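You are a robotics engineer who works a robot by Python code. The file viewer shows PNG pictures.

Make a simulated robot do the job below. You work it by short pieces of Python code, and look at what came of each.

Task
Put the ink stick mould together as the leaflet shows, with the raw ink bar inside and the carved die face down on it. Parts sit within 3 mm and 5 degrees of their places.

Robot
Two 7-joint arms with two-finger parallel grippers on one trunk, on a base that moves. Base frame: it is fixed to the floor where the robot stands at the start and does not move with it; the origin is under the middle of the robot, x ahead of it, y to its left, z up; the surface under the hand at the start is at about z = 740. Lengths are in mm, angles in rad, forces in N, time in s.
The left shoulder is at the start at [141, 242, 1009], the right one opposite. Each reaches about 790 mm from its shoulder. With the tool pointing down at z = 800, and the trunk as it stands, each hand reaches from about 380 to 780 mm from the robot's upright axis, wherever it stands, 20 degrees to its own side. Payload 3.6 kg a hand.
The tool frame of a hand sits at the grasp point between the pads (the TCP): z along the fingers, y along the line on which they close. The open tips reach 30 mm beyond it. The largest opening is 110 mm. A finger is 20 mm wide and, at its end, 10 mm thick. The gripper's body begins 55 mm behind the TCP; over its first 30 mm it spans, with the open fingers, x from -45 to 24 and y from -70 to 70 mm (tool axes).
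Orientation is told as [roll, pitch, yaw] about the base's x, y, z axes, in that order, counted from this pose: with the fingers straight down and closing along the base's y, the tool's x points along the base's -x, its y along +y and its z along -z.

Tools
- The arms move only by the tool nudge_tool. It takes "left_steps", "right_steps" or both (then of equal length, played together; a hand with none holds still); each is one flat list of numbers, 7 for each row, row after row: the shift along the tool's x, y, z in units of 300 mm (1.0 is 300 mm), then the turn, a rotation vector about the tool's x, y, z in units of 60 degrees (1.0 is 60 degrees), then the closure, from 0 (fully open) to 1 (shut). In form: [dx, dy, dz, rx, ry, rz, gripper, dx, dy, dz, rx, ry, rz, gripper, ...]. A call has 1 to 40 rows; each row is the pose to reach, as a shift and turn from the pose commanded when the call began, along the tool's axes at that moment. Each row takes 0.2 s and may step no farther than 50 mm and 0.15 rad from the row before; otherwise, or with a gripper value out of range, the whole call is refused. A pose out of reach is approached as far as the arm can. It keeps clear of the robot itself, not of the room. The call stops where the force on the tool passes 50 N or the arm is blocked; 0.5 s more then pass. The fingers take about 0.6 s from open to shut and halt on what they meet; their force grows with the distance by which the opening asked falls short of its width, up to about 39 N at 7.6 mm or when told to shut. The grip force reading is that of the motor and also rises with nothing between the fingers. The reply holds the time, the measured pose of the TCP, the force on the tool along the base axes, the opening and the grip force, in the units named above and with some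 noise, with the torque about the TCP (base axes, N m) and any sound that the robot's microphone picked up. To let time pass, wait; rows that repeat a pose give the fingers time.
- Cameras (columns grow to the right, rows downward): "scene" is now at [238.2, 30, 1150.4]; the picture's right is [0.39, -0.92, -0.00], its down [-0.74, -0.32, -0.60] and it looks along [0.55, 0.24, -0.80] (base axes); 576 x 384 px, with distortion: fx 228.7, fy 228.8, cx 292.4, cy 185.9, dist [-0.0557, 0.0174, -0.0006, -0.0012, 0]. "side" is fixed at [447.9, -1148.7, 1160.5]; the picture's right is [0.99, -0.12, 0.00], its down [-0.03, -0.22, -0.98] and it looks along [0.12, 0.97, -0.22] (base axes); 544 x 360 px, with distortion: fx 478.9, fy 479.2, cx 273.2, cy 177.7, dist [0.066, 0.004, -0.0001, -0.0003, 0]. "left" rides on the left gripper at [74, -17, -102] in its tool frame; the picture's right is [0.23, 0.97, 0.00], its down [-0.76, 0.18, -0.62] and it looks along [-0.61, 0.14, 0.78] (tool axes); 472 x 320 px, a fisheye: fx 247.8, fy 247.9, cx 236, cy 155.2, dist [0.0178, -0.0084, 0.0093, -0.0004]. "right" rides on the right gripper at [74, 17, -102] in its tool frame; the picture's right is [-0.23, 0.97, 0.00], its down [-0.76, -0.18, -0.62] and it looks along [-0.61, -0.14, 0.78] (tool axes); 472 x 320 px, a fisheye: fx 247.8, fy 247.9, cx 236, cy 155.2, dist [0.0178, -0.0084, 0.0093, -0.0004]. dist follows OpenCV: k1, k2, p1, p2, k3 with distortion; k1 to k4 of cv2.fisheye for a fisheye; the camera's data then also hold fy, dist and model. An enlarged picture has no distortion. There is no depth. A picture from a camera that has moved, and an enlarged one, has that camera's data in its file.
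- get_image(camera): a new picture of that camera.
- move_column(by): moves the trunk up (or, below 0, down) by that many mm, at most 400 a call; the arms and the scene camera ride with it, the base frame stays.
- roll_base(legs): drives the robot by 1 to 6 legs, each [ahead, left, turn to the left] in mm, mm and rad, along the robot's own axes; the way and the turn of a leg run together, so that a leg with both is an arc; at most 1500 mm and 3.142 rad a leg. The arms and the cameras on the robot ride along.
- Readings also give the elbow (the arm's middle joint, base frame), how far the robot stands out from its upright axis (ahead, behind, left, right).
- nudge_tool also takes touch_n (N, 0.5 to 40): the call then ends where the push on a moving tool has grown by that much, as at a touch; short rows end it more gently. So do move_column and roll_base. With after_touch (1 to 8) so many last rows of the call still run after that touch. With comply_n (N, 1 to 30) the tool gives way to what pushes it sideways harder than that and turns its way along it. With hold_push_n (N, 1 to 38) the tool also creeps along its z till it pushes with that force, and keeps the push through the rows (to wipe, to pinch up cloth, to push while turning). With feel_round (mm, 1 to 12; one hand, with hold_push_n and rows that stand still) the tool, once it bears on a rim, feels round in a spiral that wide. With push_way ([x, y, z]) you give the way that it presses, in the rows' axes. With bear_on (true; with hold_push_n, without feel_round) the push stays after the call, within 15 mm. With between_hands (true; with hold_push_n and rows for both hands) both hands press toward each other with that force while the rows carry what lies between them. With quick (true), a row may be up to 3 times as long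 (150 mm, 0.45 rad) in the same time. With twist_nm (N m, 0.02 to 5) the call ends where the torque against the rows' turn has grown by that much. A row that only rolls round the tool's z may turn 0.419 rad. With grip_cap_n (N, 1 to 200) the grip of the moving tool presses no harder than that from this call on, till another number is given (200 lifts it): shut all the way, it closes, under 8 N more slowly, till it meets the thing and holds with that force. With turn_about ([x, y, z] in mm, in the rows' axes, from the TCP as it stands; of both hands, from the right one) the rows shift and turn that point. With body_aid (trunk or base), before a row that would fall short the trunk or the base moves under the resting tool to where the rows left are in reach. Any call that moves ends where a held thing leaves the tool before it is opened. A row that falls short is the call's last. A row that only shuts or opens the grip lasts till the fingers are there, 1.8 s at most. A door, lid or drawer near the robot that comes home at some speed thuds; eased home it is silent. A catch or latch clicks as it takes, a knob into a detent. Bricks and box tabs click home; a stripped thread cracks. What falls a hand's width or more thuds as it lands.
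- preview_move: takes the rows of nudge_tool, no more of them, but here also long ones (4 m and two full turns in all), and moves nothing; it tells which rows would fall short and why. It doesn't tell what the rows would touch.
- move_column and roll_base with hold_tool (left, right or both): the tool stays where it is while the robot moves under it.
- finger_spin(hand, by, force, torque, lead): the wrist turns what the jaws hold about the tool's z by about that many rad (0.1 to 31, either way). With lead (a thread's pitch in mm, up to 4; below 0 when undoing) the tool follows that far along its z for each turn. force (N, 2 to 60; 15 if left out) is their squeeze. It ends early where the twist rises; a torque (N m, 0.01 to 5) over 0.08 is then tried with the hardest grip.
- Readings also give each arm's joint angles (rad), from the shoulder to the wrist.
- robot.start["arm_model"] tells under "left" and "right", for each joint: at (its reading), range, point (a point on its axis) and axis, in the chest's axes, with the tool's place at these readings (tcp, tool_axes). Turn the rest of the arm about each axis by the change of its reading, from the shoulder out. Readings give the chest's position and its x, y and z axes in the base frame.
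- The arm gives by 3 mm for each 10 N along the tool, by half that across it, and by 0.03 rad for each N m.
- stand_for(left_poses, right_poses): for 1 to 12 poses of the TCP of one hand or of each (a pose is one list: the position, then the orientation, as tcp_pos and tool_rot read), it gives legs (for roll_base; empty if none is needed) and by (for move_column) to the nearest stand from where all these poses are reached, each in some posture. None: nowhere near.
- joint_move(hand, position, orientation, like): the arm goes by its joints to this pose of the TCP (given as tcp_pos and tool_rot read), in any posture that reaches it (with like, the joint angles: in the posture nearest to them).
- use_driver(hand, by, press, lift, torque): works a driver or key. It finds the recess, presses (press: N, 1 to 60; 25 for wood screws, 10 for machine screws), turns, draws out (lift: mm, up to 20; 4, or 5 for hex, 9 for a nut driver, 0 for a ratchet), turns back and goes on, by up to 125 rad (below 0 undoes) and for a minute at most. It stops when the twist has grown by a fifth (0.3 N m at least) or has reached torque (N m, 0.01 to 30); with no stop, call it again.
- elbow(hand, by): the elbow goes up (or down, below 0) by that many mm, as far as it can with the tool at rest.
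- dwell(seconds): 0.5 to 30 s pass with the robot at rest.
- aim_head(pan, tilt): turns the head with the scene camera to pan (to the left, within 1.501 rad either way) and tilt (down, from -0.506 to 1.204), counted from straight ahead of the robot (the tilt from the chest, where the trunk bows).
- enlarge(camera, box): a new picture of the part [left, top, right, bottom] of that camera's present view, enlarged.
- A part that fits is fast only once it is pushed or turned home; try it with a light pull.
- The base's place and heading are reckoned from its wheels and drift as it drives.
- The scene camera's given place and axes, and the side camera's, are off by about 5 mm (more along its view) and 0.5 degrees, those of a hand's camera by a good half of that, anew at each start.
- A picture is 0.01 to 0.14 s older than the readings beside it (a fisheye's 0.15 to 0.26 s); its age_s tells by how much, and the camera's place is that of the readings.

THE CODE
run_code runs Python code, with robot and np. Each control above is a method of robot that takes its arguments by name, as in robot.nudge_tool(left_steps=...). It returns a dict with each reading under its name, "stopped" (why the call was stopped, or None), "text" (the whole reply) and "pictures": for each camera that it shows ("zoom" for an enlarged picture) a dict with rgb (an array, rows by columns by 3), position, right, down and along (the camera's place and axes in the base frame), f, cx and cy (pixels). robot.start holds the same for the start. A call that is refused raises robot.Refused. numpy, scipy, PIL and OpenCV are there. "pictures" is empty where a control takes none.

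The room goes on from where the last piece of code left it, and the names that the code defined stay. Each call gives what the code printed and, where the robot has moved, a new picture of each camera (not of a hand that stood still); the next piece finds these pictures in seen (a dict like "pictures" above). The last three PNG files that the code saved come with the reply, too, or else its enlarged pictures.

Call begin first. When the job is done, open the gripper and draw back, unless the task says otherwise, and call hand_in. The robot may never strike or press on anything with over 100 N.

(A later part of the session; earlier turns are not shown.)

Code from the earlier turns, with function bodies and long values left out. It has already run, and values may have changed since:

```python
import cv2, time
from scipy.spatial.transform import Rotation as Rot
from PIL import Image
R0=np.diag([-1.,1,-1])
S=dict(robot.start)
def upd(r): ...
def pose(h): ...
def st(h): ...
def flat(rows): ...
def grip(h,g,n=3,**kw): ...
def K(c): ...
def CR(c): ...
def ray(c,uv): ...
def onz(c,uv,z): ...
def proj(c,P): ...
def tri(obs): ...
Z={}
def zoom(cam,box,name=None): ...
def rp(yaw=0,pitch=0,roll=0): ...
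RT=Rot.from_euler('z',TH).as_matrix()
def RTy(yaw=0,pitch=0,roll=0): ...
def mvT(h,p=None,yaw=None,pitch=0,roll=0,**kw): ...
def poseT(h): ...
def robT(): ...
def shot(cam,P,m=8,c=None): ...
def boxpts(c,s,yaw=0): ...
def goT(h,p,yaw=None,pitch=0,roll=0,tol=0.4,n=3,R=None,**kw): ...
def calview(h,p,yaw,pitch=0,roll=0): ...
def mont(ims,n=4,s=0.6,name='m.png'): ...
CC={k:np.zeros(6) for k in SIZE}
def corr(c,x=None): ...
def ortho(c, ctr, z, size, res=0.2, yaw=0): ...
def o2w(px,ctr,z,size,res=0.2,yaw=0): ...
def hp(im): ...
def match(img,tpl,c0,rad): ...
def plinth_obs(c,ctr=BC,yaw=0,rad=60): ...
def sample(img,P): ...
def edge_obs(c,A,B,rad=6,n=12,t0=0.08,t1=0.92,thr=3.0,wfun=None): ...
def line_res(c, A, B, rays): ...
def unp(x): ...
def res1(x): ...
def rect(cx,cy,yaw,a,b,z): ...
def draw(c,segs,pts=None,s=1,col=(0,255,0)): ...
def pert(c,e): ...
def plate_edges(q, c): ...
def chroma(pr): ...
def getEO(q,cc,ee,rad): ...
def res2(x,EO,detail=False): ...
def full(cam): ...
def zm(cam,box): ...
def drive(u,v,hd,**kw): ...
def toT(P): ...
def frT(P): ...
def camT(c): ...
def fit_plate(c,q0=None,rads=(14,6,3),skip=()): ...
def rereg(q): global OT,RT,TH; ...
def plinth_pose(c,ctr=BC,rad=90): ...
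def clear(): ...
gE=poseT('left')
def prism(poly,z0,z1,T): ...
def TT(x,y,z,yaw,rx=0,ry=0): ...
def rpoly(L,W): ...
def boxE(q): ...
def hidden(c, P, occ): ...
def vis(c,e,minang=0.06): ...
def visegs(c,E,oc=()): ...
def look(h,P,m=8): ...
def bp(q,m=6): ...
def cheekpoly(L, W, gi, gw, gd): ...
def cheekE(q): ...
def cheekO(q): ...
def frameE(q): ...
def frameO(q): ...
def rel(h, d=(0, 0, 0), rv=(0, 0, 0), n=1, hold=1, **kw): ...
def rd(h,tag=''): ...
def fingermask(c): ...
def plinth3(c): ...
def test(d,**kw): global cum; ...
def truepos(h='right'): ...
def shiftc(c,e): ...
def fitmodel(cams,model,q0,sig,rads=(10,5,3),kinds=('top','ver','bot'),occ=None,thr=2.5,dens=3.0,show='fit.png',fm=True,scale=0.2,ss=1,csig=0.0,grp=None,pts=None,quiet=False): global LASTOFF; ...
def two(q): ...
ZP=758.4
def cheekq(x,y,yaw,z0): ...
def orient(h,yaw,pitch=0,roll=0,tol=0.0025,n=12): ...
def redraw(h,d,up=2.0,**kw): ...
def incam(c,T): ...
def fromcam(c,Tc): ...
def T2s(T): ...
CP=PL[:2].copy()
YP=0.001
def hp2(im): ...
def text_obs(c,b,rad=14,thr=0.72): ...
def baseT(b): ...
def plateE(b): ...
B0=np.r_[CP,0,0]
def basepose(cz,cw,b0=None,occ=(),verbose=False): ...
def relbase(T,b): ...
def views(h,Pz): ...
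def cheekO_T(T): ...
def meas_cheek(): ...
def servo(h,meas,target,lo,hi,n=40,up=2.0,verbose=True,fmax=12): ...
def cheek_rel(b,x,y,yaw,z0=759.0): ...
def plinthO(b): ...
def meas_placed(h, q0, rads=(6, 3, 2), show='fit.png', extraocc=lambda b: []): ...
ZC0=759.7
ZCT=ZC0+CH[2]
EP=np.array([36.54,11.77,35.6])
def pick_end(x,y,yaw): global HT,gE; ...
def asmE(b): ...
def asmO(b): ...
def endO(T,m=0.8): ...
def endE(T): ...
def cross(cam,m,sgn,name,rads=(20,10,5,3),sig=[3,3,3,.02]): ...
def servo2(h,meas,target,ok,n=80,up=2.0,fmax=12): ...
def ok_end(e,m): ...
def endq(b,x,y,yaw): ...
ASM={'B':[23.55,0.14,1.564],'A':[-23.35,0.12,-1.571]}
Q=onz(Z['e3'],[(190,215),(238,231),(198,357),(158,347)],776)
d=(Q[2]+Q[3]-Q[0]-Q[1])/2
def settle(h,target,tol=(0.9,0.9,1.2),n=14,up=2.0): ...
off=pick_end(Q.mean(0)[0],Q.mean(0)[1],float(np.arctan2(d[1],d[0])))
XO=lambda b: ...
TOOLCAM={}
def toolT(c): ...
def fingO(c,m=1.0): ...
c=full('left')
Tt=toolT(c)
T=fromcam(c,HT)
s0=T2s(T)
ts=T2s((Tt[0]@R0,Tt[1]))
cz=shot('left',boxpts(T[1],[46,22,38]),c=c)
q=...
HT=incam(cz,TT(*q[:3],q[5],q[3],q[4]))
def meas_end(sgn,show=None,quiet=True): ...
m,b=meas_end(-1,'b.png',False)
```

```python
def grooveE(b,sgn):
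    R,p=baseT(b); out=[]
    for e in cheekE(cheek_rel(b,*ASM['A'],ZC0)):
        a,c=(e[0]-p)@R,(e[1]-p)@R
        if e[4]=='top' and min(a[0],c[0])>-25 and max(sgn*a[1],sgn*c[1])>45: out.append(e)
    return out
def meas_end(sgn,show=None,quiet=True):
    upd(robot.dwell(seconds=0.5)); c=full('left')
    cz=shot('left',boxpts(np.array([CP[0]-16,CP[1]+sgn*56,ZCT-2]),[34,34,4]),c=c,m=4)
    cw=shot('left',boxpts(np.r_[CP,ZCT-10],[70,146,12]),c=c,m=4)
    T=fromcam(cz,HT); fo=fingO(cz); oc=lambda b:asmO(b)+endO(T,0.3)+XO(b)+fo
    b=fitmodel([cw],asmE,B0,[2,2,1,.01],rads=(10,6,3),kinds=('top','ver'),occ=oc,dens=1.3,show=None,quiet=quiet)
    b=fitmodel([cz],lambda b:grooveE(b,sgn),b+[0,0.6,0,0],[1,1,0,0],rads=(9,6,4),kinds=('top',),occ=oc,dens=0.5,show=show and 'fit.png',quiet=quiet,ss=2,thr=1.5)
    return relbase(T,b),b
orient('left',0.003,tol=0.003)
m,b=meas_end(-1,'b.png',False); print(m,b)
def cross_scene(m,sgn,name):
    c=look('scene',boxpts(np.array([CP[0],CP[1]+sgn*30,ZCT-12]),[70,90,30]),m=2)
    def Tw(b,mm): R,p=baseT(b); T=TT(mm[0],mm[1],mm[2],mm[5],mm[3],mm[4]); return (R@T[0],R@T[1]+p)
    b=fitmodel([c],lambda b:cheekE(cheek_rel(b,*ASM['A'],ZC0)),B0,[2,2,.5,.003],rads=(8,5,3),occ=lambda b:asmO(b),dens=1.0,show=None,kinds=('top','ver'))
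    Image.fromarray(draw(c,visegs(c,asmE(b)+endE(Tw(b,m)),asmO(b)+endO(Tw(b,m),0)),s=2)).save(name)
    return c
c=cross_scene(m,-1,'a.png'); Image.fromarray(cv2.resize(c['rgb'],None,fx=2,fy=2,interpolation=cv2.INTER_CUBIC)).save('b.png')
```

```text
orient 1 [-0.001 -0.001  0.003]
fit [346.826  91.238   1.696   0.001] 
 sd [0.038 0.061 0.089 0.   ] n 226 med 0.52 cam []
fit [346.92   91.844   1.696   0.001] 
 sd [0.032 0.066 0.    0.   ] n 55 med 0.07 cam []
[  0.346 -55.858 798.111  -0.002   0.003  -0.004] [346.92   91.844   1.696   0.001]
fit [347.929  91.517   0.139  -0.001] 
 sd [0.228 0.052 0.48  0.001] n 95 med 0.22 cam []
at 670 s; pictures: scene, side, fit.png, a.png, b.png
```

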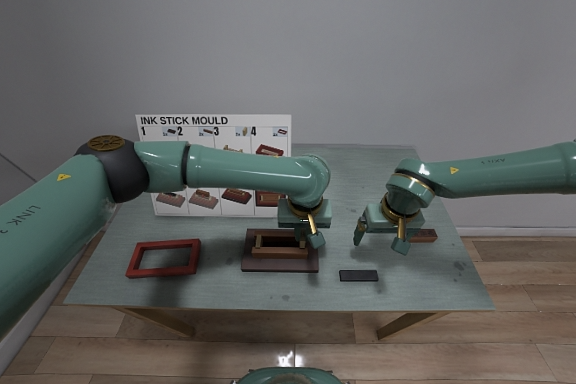

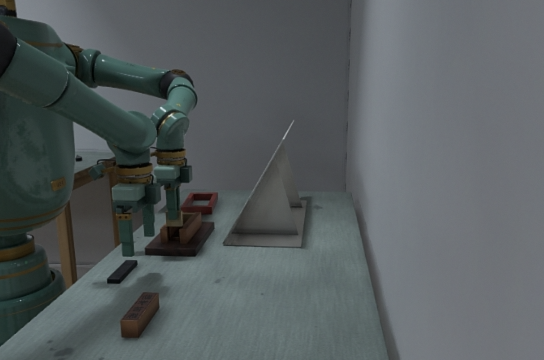

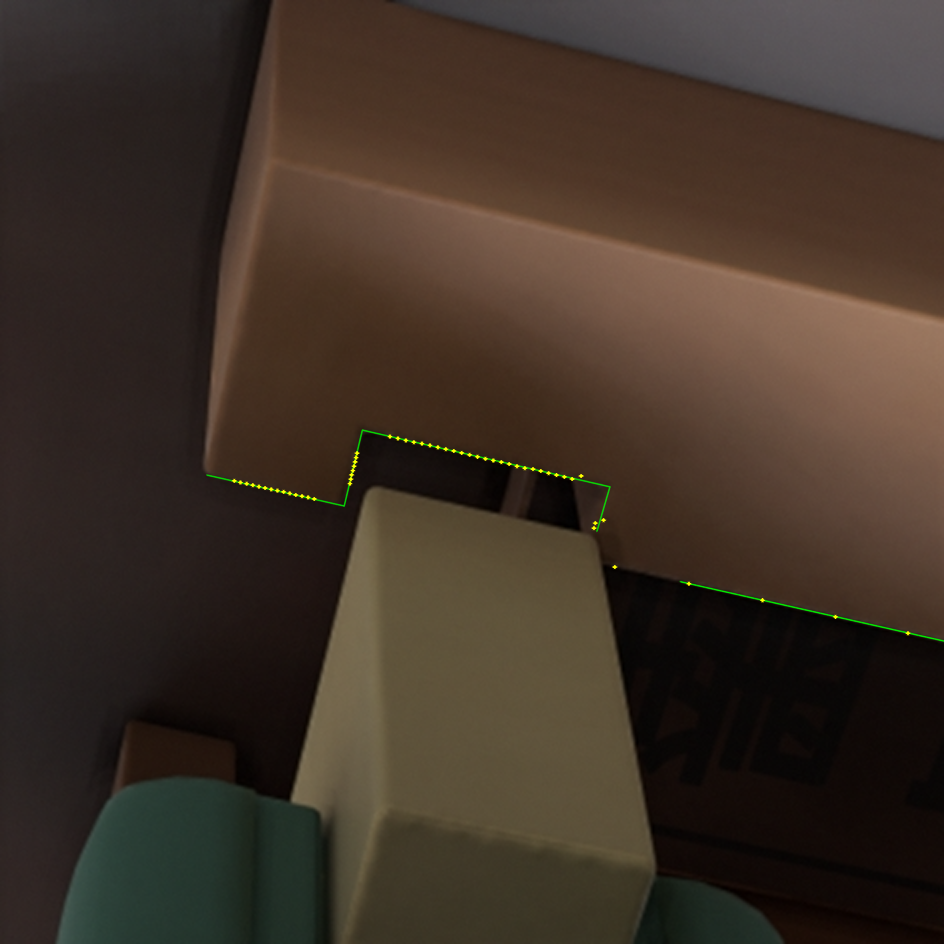

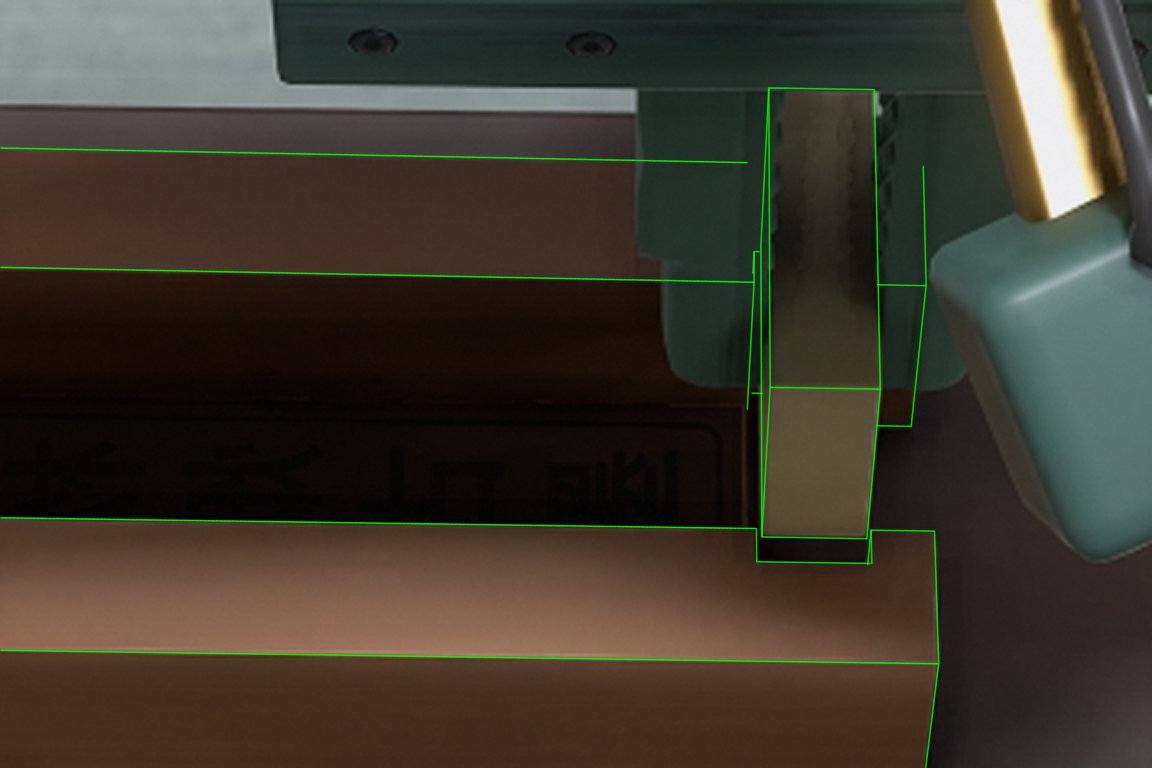

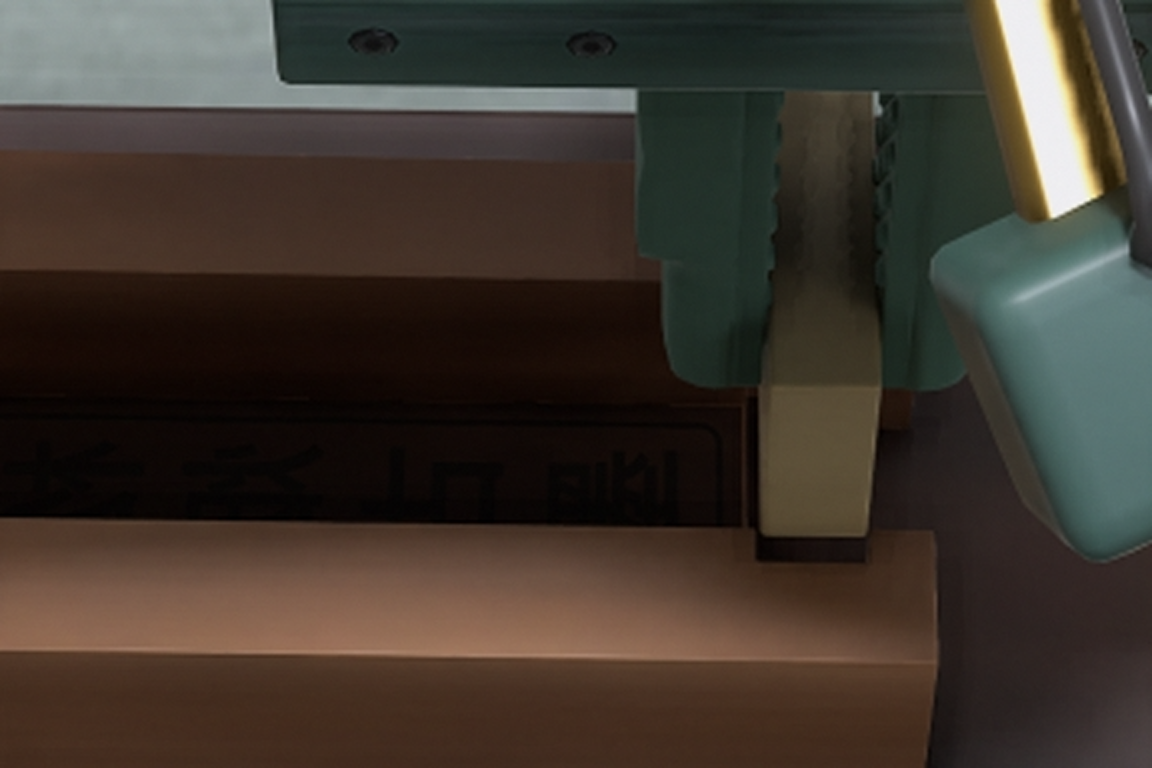

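```python
res=servo2('left',lambda:meas_end(-1),[-0.05,-55.9,ZCT+1.0],ok_end)
m,b=meas_end(-1,'b.png',False); print(m)
c=cross_scene(m,-1,'a.png')
print(cross('right',m,-1,'b.png'))
```

```text
Traceback (most recent call last):
  File "code66", line 5, in servo2
    m,b=meas(); e=m[:3]-target; F=np.array(S[h+'_contact_force']); log.append(np.r_[e,m[3:],F])
        ~~~~^^
  File "code73", line 2, in <lambda>
    res=servo2('left',lambda:meas_end(-1),[-0.05,-55.9,ZCT+1.0],ok_end)
                             ~~~~~~~~^^^^
  File "code72", line 14, in meas_end
    b=fitmodel([cz],lambda b:grooveE(b,sgn),b+[0,0.6,0,0],[1,1,0,0],rads=(9,6,4),kinds=('top',),occ=oc,dens=0.5,show=show and 'fit.png',quiet=quiet,ss=2,thr=1.5)
  File "code52", line 25, in fitmodel
    ci_=np.concatenate([[o[0]]*len(o[2]) for o in obs]); k_=np.concatenate([[o[1]]*len(o[2]) for o in obs]); R_=np.concatenate([o[2] for o in obs])
ValueError: need at least one array to concatenate
at 685 s; pictures: scene, side, 1211_zoom.png, 1215_zoom.png, 1216_zoom.png
```

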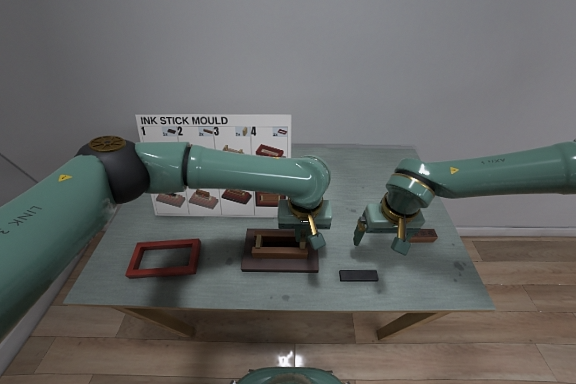

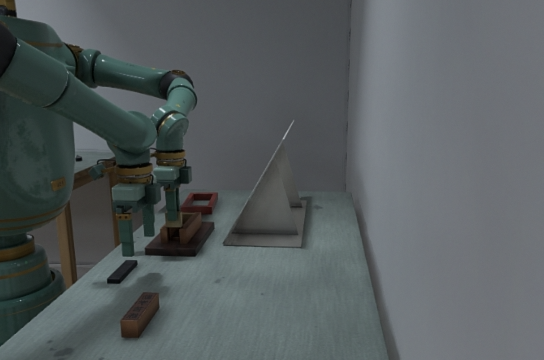

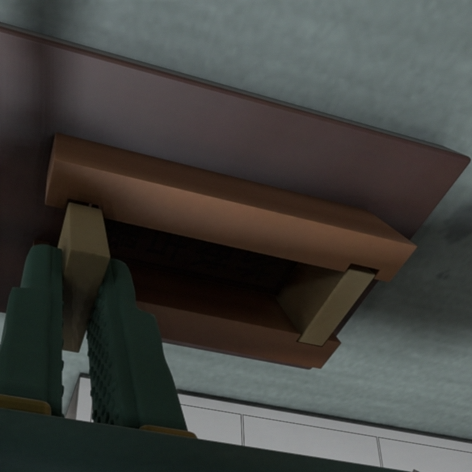

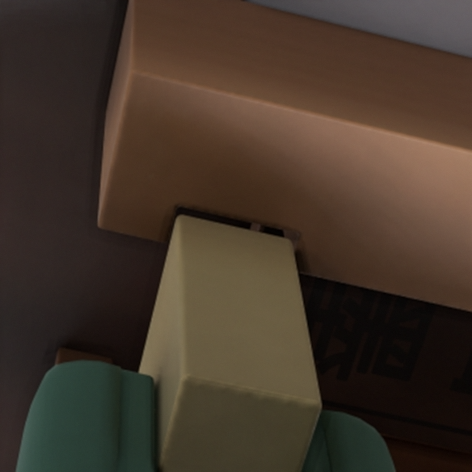

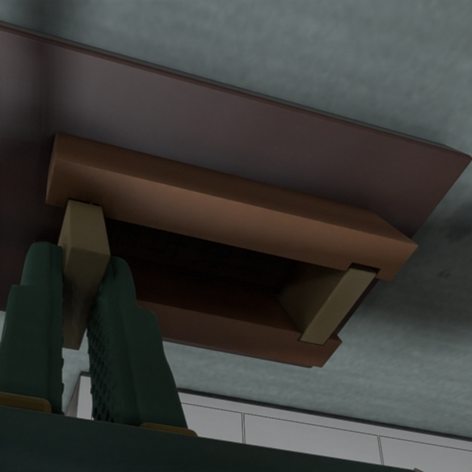

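```python
def meas_end(sgn,show=None,quiet=True):
    upd(robot.dwell(seconds=0.5)); c=full('left')
    cz=shot('left',boxpts(np.array([CP[0]-16,CP[1]+sgn*56,ZCT-2]),[34,34,4]),c=c,m=4)
    cw=shot('left',boxpts(np.r_[CP,ZCT-10],[70,146,12]),c=c,m=4)
    T=fromcam(cz,HT); fo=fingO(cz); oc=lambda b:asmO(b)+endO(T,0.3)+XO(b)+fo
    b=fitmodel([cw],asmE,B0,[2,2,1,.005],rads=(14,10,6,4,3),kinds=('top','ver'),occ=oc,dens=1.3,show=show,quiet=quiet,ss=2)
    b=fitmodel([cz],lambda b:grooveE(b,sgn),b+[0,0.5,0,0],[1,1,0,0],rads=(14,9,6,4),kinds=('top',),occ=oc,dens=0.5,show=show and 'fit.png',quiet=quiet,ss=2,thr=1.5)
    return relbase(T,b),b
m,b=meas_end(-1,'b.png',False); print(m,S['left_contact_force'])
c=cross_scene(m,-1,'a.png')
```

```text
fit [346.259  90.919   1.236   0.001] 
 sd [0.042 0.064 0.09  0.001] n 219 med 0.55 cam []
fit [346.754  91.419   1.236   0.001] 
 sd [0.212 1.    0.    0.   ] n 2 med 0.72 cam []
[ -1.142 -56.186 795.796  -0.002   0.003  -0.004] [0.4, -0.4, -0.3]
fit [347.975  91.507   0.062  -0.001] 
 sd [0.231 0.054 0.486 0.001] n 86 med 0.19 cam []
at 686 s; pictures: scene, side, b.png, fit.png, a.png
```

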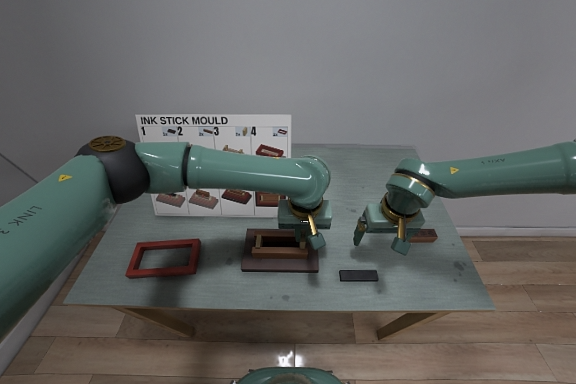

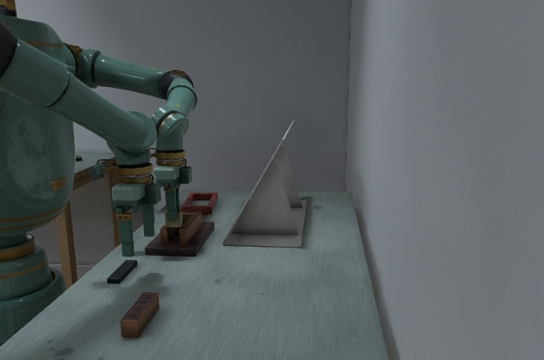

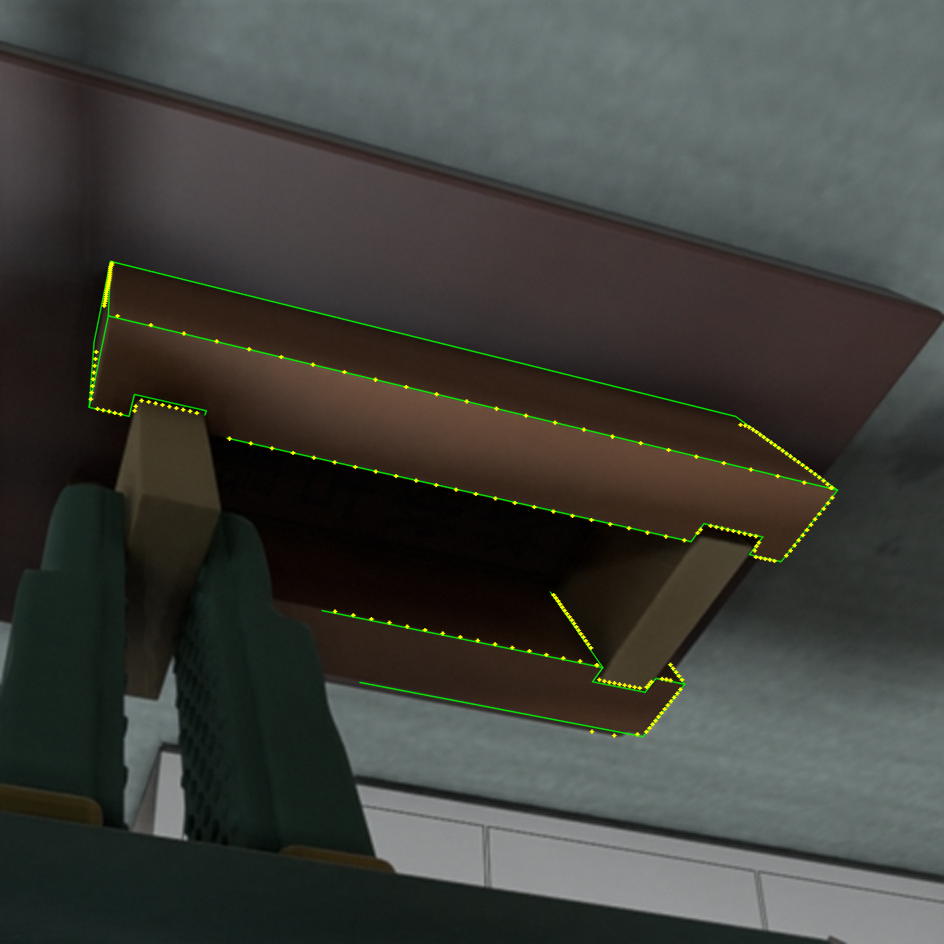

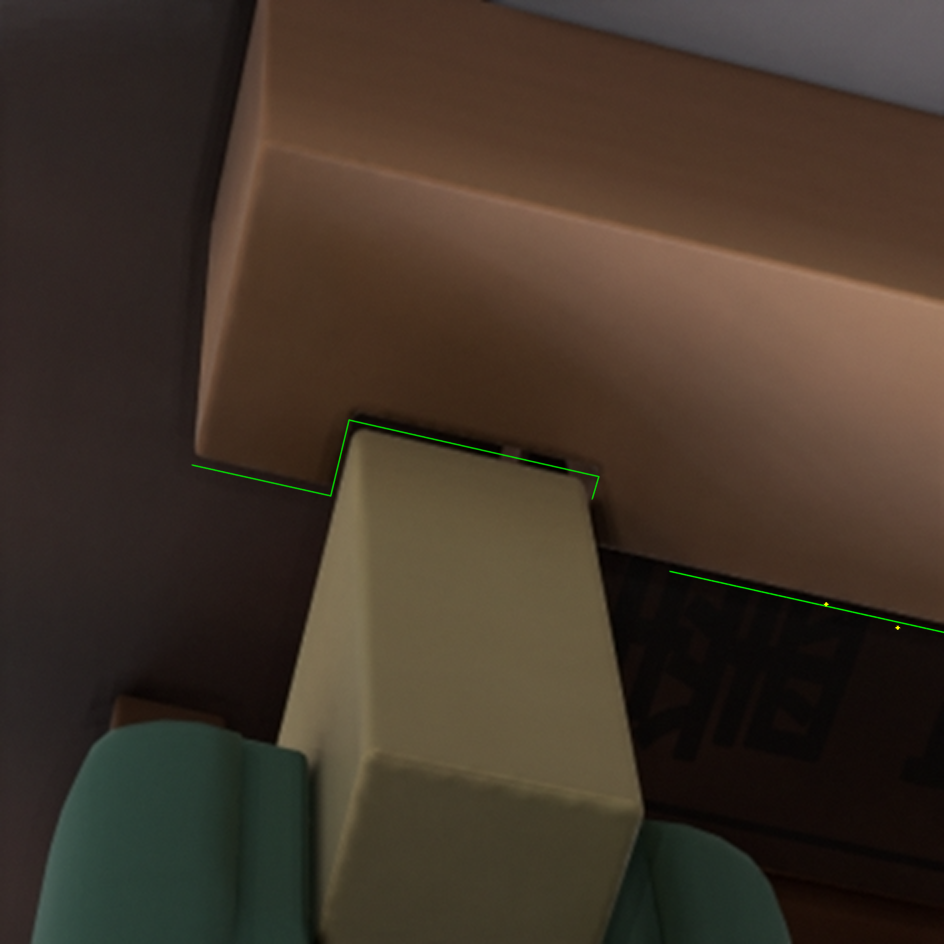

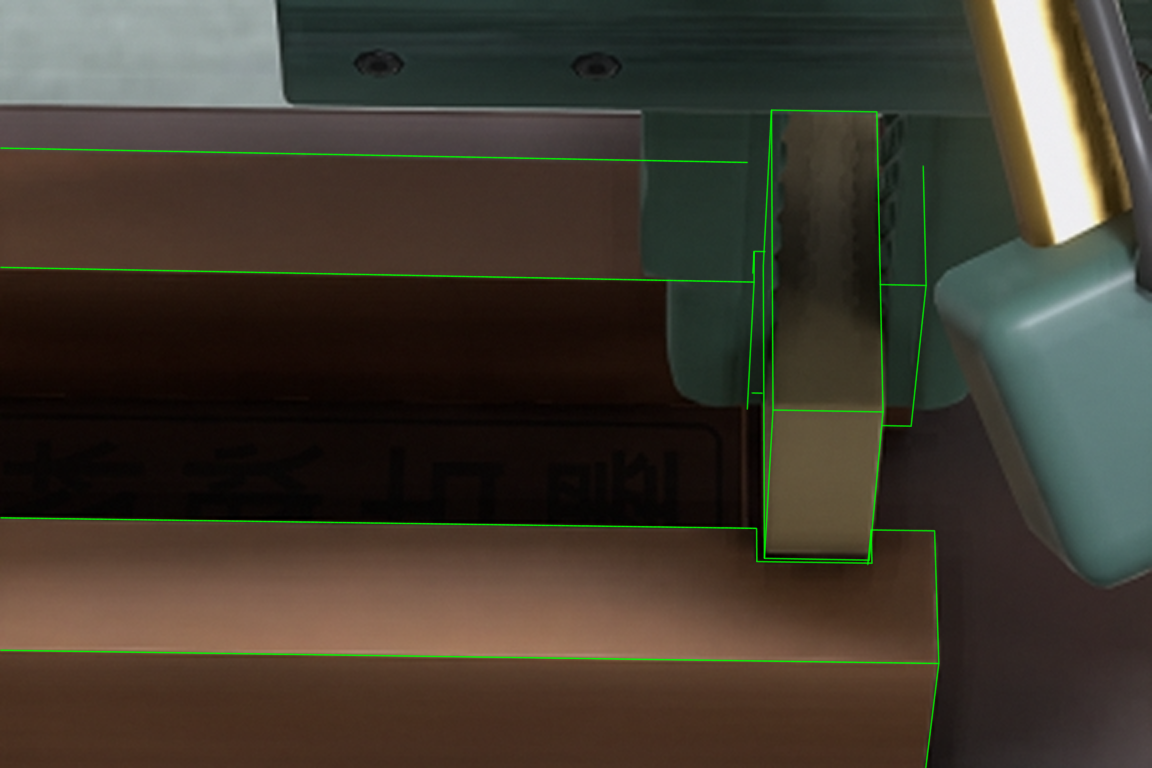

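```python
def blank(c,T,dims,col=(22,16,16),dil=3):
    P=boxpts(np.zeros(3),dims)@T[0].T+T[1]; h=cv2.convexHull(np.round(proj(c,P)).astype(np.int32))
    mk=np.zeros(c['rgb'].shape[:2],np.uint8); cv2.fillConvexPoly(mk,h,1); mk=cv2.dilate(mk,np.ones((2*dil+1,)*2,np.uint8))
    d={k:v for k,v in c.items() if k not in('_g','_m')}; d['rgb']=c['rgb'].copy(); d['rgb'][mk>0]=col
    d['_m']=fingermask(c)|(cv2.dilate(mk,np.ones((3,3),np.uint8))>0); return d
def silh(c,E):
    out=[]
    for e in E:
        v=c['position']-(e[0]+e[1])/2
        if (e[2]@v>0)!=(e[3]@v>0): out.append(e)
    return out
def meas_end(sgn,show=None,quiet=True):
    upd(robot.dwell(seconds=0.5)); c=full('left')
    cz=shot('left',boxpts(np.array([CP[0]-16,CP[1]+sgn*56,ZCT-2]),[34,34,4]),c=c,m=4)
    cw=shot('left',boxpts(np.r_[CP,ZCT-10],[70,146,12]),c=c,m=4)
    T=fromcam(cz,HT); fo=fingO(cz); oc=lambda b:asmO(b)+endO(T,0.3)+XO(b)+fo
    b=fitmodel([blank(cw,T,EP,dil=1)],asmE,B0,[2,2,1,.005],rads=(12,8,5,3),kinds=('top','ver'),occ=oc,dens=1.3,show=None,quiet=quiet,ss=2)
    EA=lambda b:cheekE(cheek_rel(b,*ASM['A'],ZC0))
    idx=[k for k,e in enumerate(EA(b)) if len(silh(cz,[e]))]
    b=fitmodel([blank(cz,T,EP,dil=2)],lambda b:[EA(b)[k] for k in idx] if False else (lambda E:[E[k] for k in idx])(EA(b)),b+[0,0.4,0,0],[1,1,0,0],rads=(9,6,4),occ=oc,dens=0.6,show=show and 'fit.png',quiet=quiet,ss=2,thr=1.2)
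    return relbase(T,b),b
m,b=meas_end(-1,'b.png',False); print(m,S['left_contact_force'])
c=cross_scene(m,-1,'a.png')
print(cross('right',m,-1,'b.png'))
```

```text
fit [346.315  90.911   1.253   0.001] 
 sd [0.041 0.065 0.09  0.001] n 212 med 0.5 cam []
fit [346.381  91.19    1.253   0.001] 
 sd [0.035 0.116 0.    0.   ] n 41 med 0.06 cam []
[ -0.646 -55.936 795.779  -0.002   0.003  -0.004] [-0.2, 0.0, -0.4]
fit [347.948  91.52    0.11   -0.001] 
 sd [0.229 0.052 0.483 0.001] n 91 med 0.2 cam []
fit [346.51   91.908   0.904   0.002] 
 sd [0.161 0.172 0.207 0.001] n 175 med 0.26 cam []
fit [ -1.035 -56.161 796.953] 
 sd [0.079 0.156 0.167] n 105 med 0.2 cam []
[ -1.035 -56.161 796.953]
at 687 s; pictures: scene, side, fit.png, a.png, b.png
```

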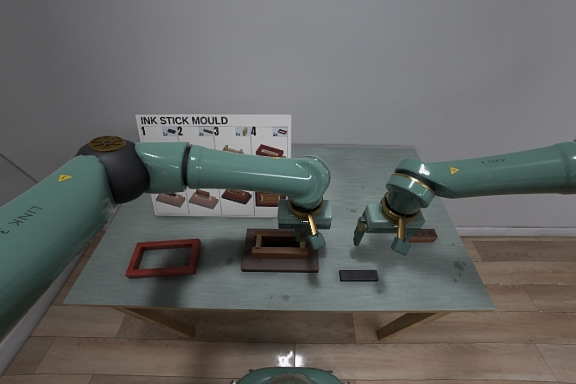

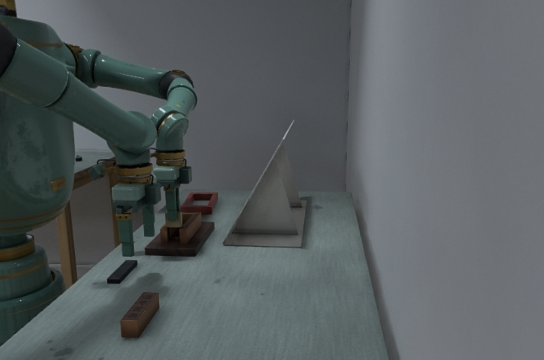

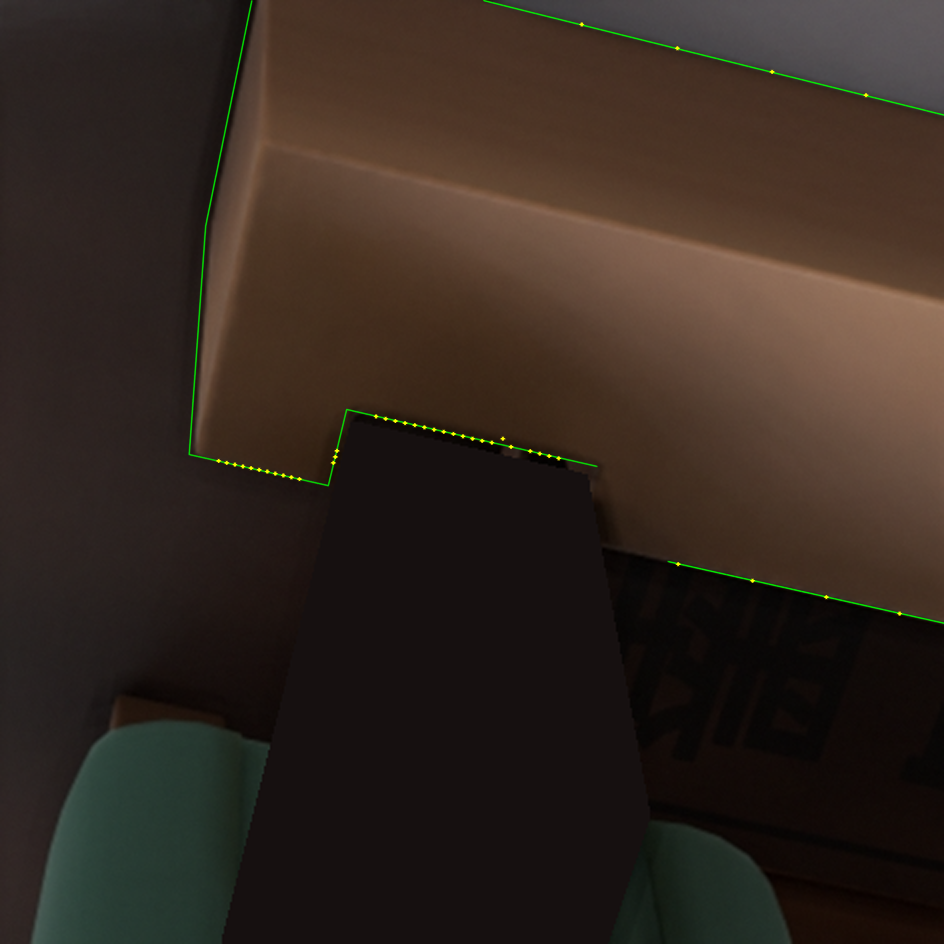

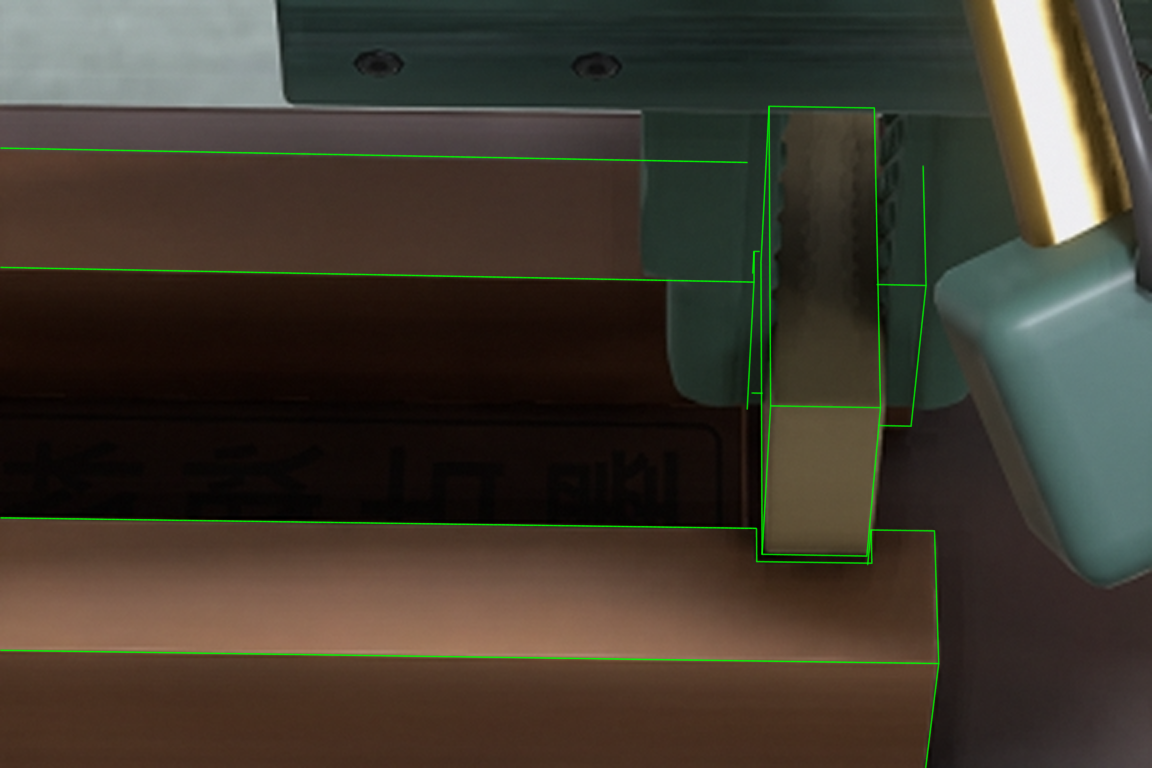

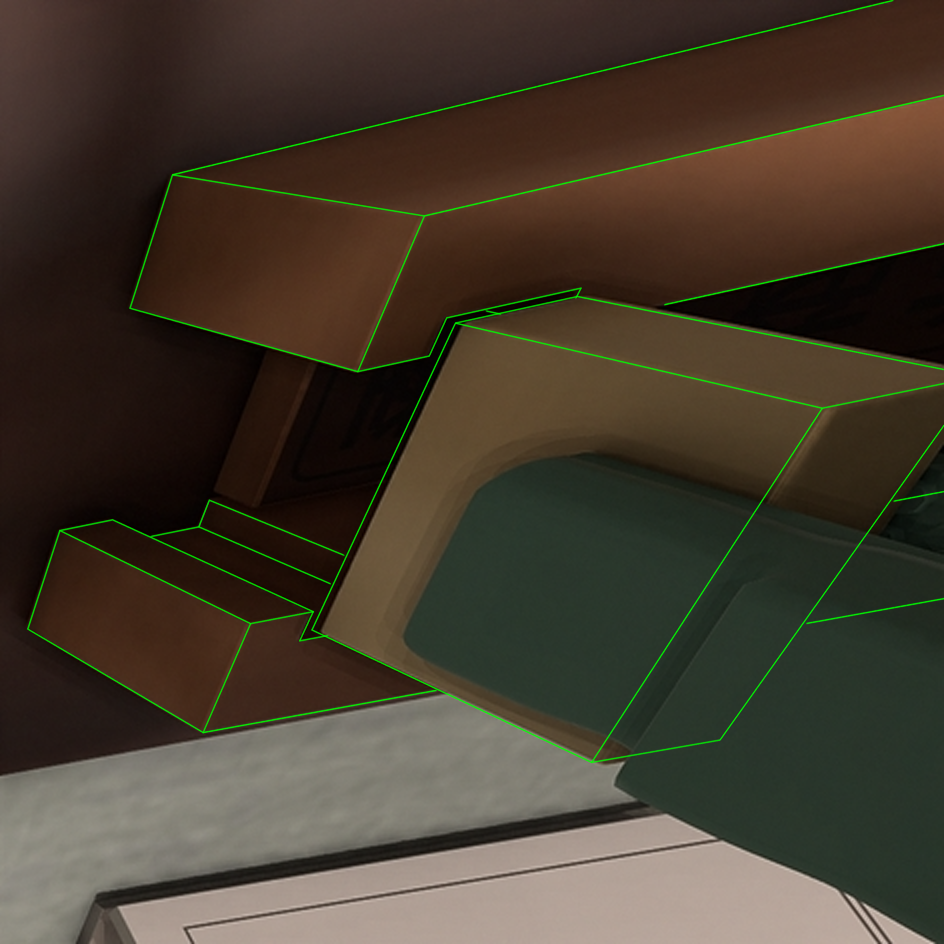

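```python
def tobase(c,b):
    R,p=baseT(b); d=dict(c); d['position']=R.T@(c['position']-p)
    for k in('right','down','along'): d[k]=R.T@c[k]
    return d
BZ=np.array([0,0,0,-YP])
BS={'scene':np.array([347.95,91.52,0.1,-0.001]),'right':np.array([346.51,91.91,0.9,0.002])}
def meas_end2(sgn=-1,show=None,quiet=True):
    upd(robot.dwell(seconds=0.5)); cl=full('left'); T=fromcam(cl,HT); m0=relbase(T,B0+[-0.8,-0.2,0.8,0])
    cs=shot('scene',boxpts(np.array([CP[0],CP[1]+sgn*30,ZCT-12]),[70,90,30]),m=2)
    cr=shot('right',boxpts(np.array([CP[0],CP[1]+sgn*45,ZCT-12]),[70,56,50]),m=3)
    BS['scene']=fitmodel([cs],lambda b:cheekE(cheek_rel(b,*ASM['A'],ZC0)),BS['scene'],[1,1,0,0],rads=(5,3),occ=lambda b:asmO(b)+endO(T,3),dens=1.0,show=None,kinds=('top','ver'),quiet=quiet)
    BS['right']=fitmodel([cr],asmE,BS['right'],[.5,.5,.5,0],rads=(5,3),occ=lambda b:asmO(b)+endO(T,3)+XO(b),dens=1.5,show=None,kinds=('top','ver'),quiet=quiet)
    C=[tobase(cs,BS['scene']),tobase(cr,BS['right'])]
    Tm=lambda q:TT(q[0],q[1],q[2],m0[5],m0[3],m0[4])
    def fo(q):
        R,p=toolT(cl); o=fingO(cl,1.5); Rb,pb=baseT(B0); d=np.array(q[:3])-Rb.T@(T[1]-pb)
        return [(Rb.T@a,Rb.T@(b_-pb)+d,lo,hi) for a,b_,lo,hi in o]
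    q=fitmodel(C,lambda q:endE(Tm(q)),m0[:3],[2,2,2],rads=(12,8,5,3),occ=lambda q:asmO(BZ)+fo(q),dens=1.2,show=show,quiet=quiet,ss=2,thr=4)
    return np.r_[q,m0[3:]],m0[:3]
m,b=meas_end2(-1,'a.png',False); print(m,b)
```

```text
fit [347.954  91.51    0.1    -0.001] 
 sd [0.036 0.038 0.    0.   ] n 74 med 0.21 cam []
fit [346.453  91.852   0.993   0.002] 
 sd [0.077 0.134 0.158 0.   ] n 158 med 0.24 cam []
fit [ -1.086 -56.314 797.079] 
 sd [0.032 0.033 0.057] n 143 med 0.22 cam []
[ -1.086 -56.314 797.079  -0.002   0.003  -0.003] [ -1.103 -56.369 796.23 ]
at 688 s; pictures: scene, side
```

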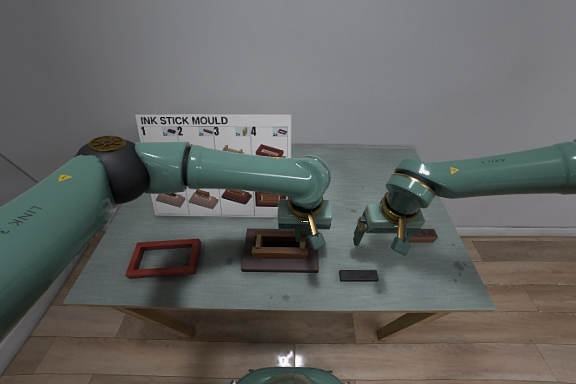

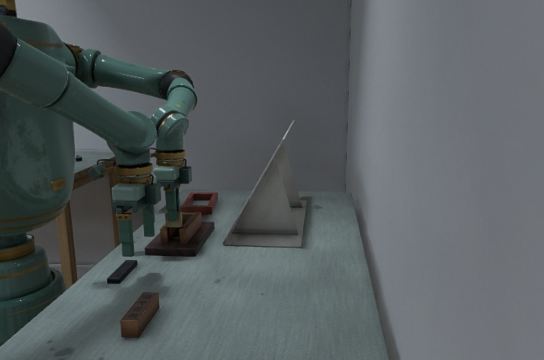

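```python
def ok_end(e,m):
    if abs(e[0])<0.9 and abs(e[1])<0.5 and m[2]<ZCT-0.5: return True
    return abs(e[0])<0.55 and abs(e[1])<0.17 and e[2]<0.6
res=servo2('left',meas_end2,[-0.05,-55.87,ZCT+1.3],ok_end)
m,b=meas_end2(-1,'e2.png',False); print(m,b)
```

```text
[[-1.038 -0.449  0.59  -0.002  0.003 -0.003  0.2   -0.5   -0.8  ]
 [ 1.551  0.478 -0.538 -0.001  0.003 -0.002  0.    -0.1    0.4  ]
 [-0.206  0.022  0.058 -0.004  0.004 -0.003 -0.5    0.1   -0.8  ]]
ok 2 [ -0.256 -55.848 796.558  -0.004   0.004  -0.003] [  0.857 -55.937 796.43 ]
fit [347.952  91.512   0.1    -0.001] 
 sd [0.035 0.038 0.    0.   ] n 75 med 0.19 cam []
fit [346.46   91.852   1.008   0.002] 
 sd [0.077 0.134 0.157 0.   ] n 160 med 0.25 cam []
fit [ -0.228 -55.854 796.555] 
 sd [0.031 0.034 0.058] n 150 med 0.26 cam []
[ -0.228 -55.854 796.555  -0.004   0.003  -0.003] [  0.868 -55.935 796.436]
at 691 s; pictures: scene, side
```

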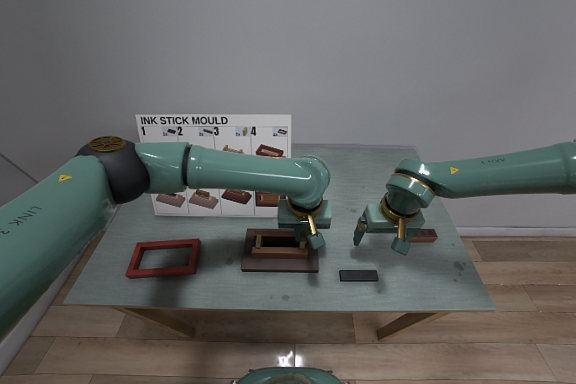

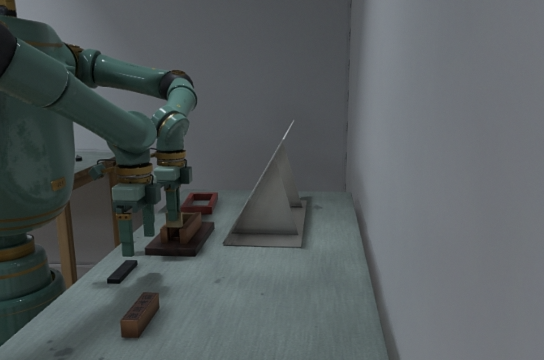

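```python
a=shot('scene',boxpts(np.array([CP[0],CP[1]-56,ZCT-12]),[60,50,30]),m=2)
b_=shot('left',boxpts(np.array([CP[0]-16,CP[1]-56,ZCT-2]),[34,34,4]),m=4)
c=shot('right',boxpts(np.array([CP[0],CP[1]-45,ZCT-12]),[70,56,50]),m=3)
mont([a['rgb'],b_['rgb'],c['rgb']],3,1,'a.png')
```

```text
at 691 s; pictures: a.png
```

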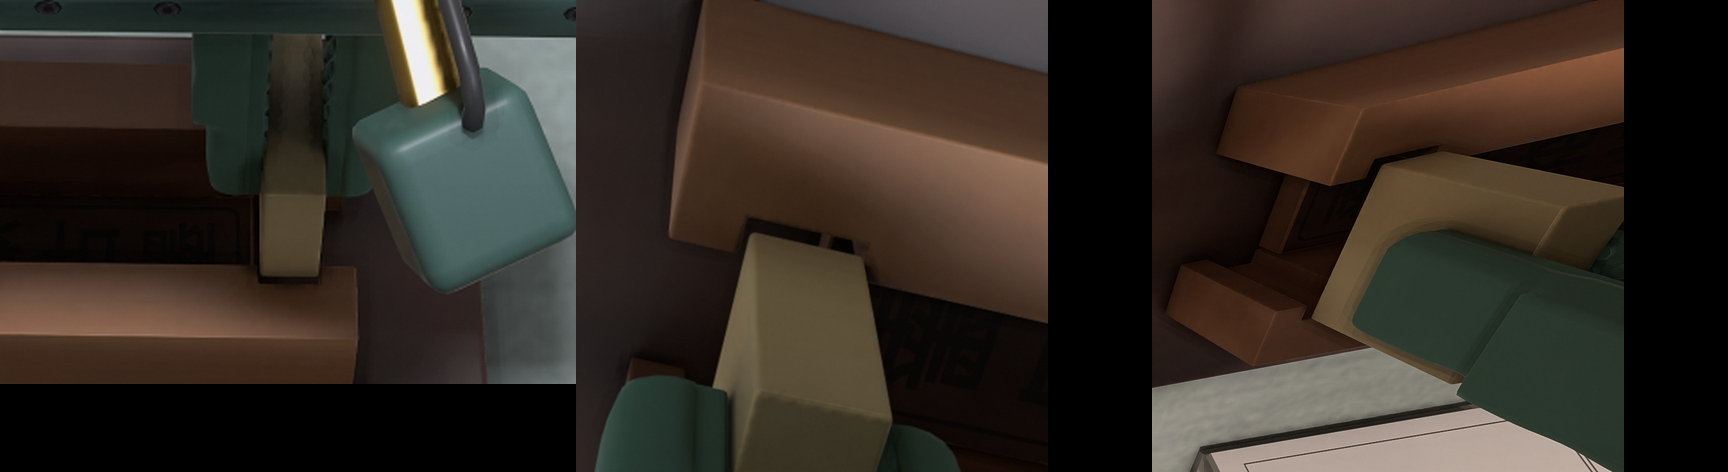

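```python
r=grip('left',0.857,n=4)
upd(robot.dwell(seconds=0.5))
a=shot('scene',boxpts(np.array([CP[0],CP[1]-56,ZCT-12]),[60,50,30]),m=2)
c=shot('right',boxpts(np.array([CP[0],CP[1]-45,ZCT-12]),[70,56,50]),m=3)
mont([a['rgb'],c['rgb'],zm('side',[150,195,215,250])['rgb']],3,1,'a.png')
```

```text
left pos [351.7 -38.4 845.6] rot [-0.001  0.001 -0.212] F [0.1 0.4 0.3] T [-0.03 -0.03  0.01] w 16.3 gf 0.1 stop None
at 693 s; pictures: scene, left, side, a.png
```

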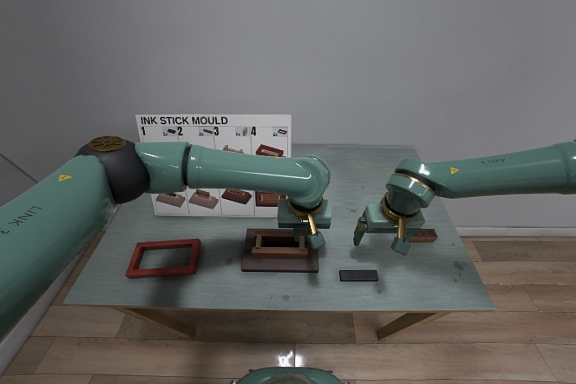

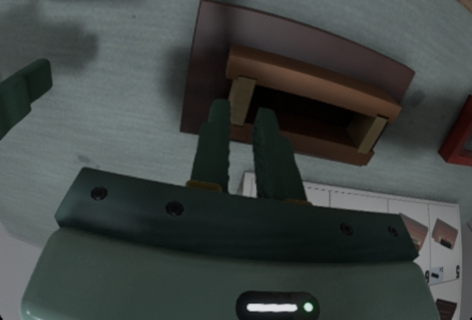

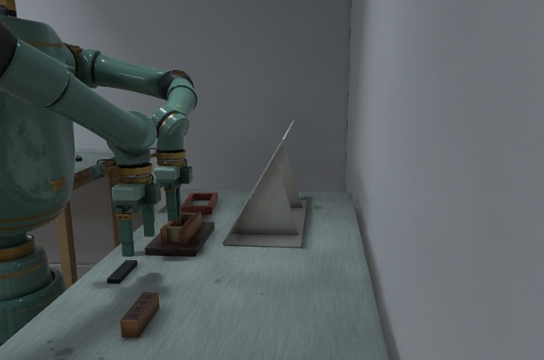

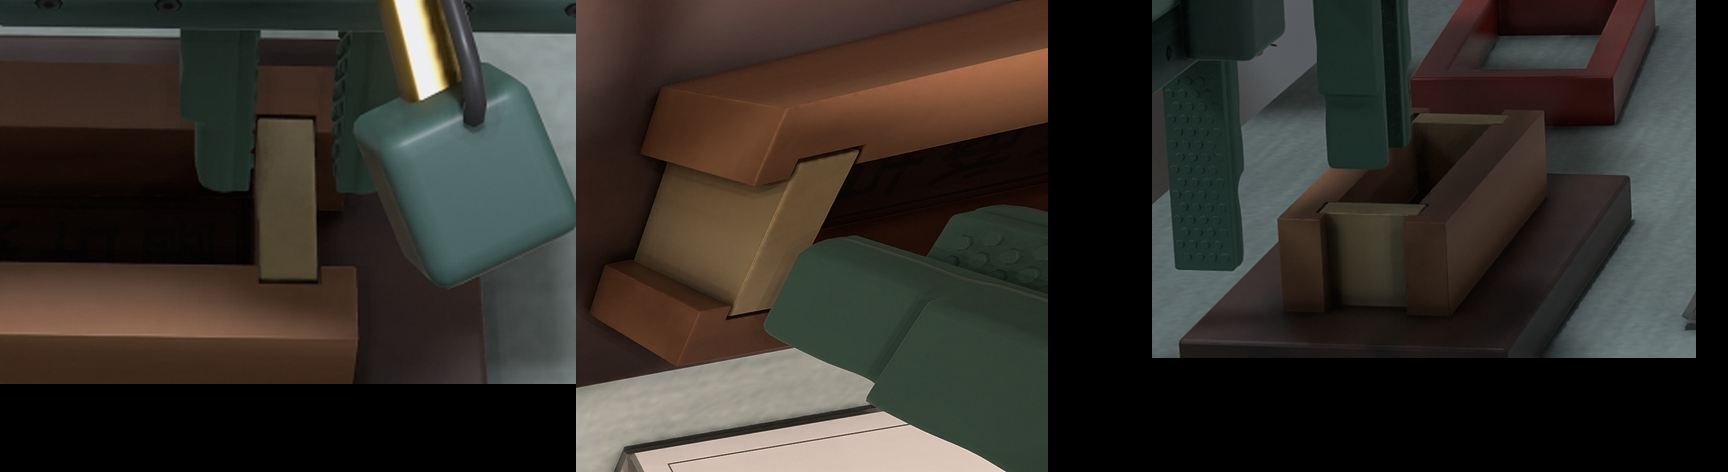

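```python
rel('left',(0,0,45),n=2)
goT('left',[314,400,900],0,n=0)
XO=lambda b:endO(endq(b,1.2,56.4,0),0)+endO(endq(b,0,-55.9,0),0)
q,b,cz=meas_placed('scene',[ASM['B'],ASM['A']],show='b.png',extraocc=XO)
grip('right',0.25,n=2)
goT('right',[340,-50,880],-1.0,n=0)
goT('right',[348.1,92,850],-1.571,n=0); orient('right',-1.570)
tg=np.array([348.1,92,795])
rel('right',tg-poseT('right')[0],n=7,touch_n=3); assert not S['stopped']
settle('right',tg,tol=(0.4,1.5,1.2))
c=look('right',boxpts(np.r_[CP,ZP]+[0,20,0],[90,110,37])); Image.fromarray(c['rgb']).save('a.png')
```

```text
left T [313.226 402.185 899.6  ] [0.    0.001 0.001] F [ 0.3 -0.9 -0.4] w 16.3 it 0 None []
base [347.581  91.94   -0.452  -0.   ] patches 10 edges [(0, 40), (3, 40), (6, 40)] sd [0.085 0.022 0.157 0.001] med 0.15
fit [ 23.936   0.204   1.564 -22.849   0.169  -1.572 759.615] 
 sd [0.069 0.03  0.001 0.06  0.038 0.001 0.117] n 270 med 0.36 cam []
right pos [ 300.1 -219.2  850.5] rot [-0.002  0.    -0.213] F [-0.5  0.3  0.3] T [0.01 0.02 0.  ] w 82.4 gf 0.1 stop None
right T [336.66 -46.26 878.8 ] [ 0.    -0.001 -1.003] F [0.5 0.1 0. ] w 82.4 it 0 None []
right T [348.233  90.878 851.9  ] [-0.005  0.002 -1.57 ] F [ 0.4 -0.9  0.3] w 82.4 it 0 None []
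orient 2 [ 0.002  0.002 -1.57 ]
settle 2 [348.422  92.352 795.8  ]
at 708 s; pictures: scene, right, left, side, b.png, a.png
```

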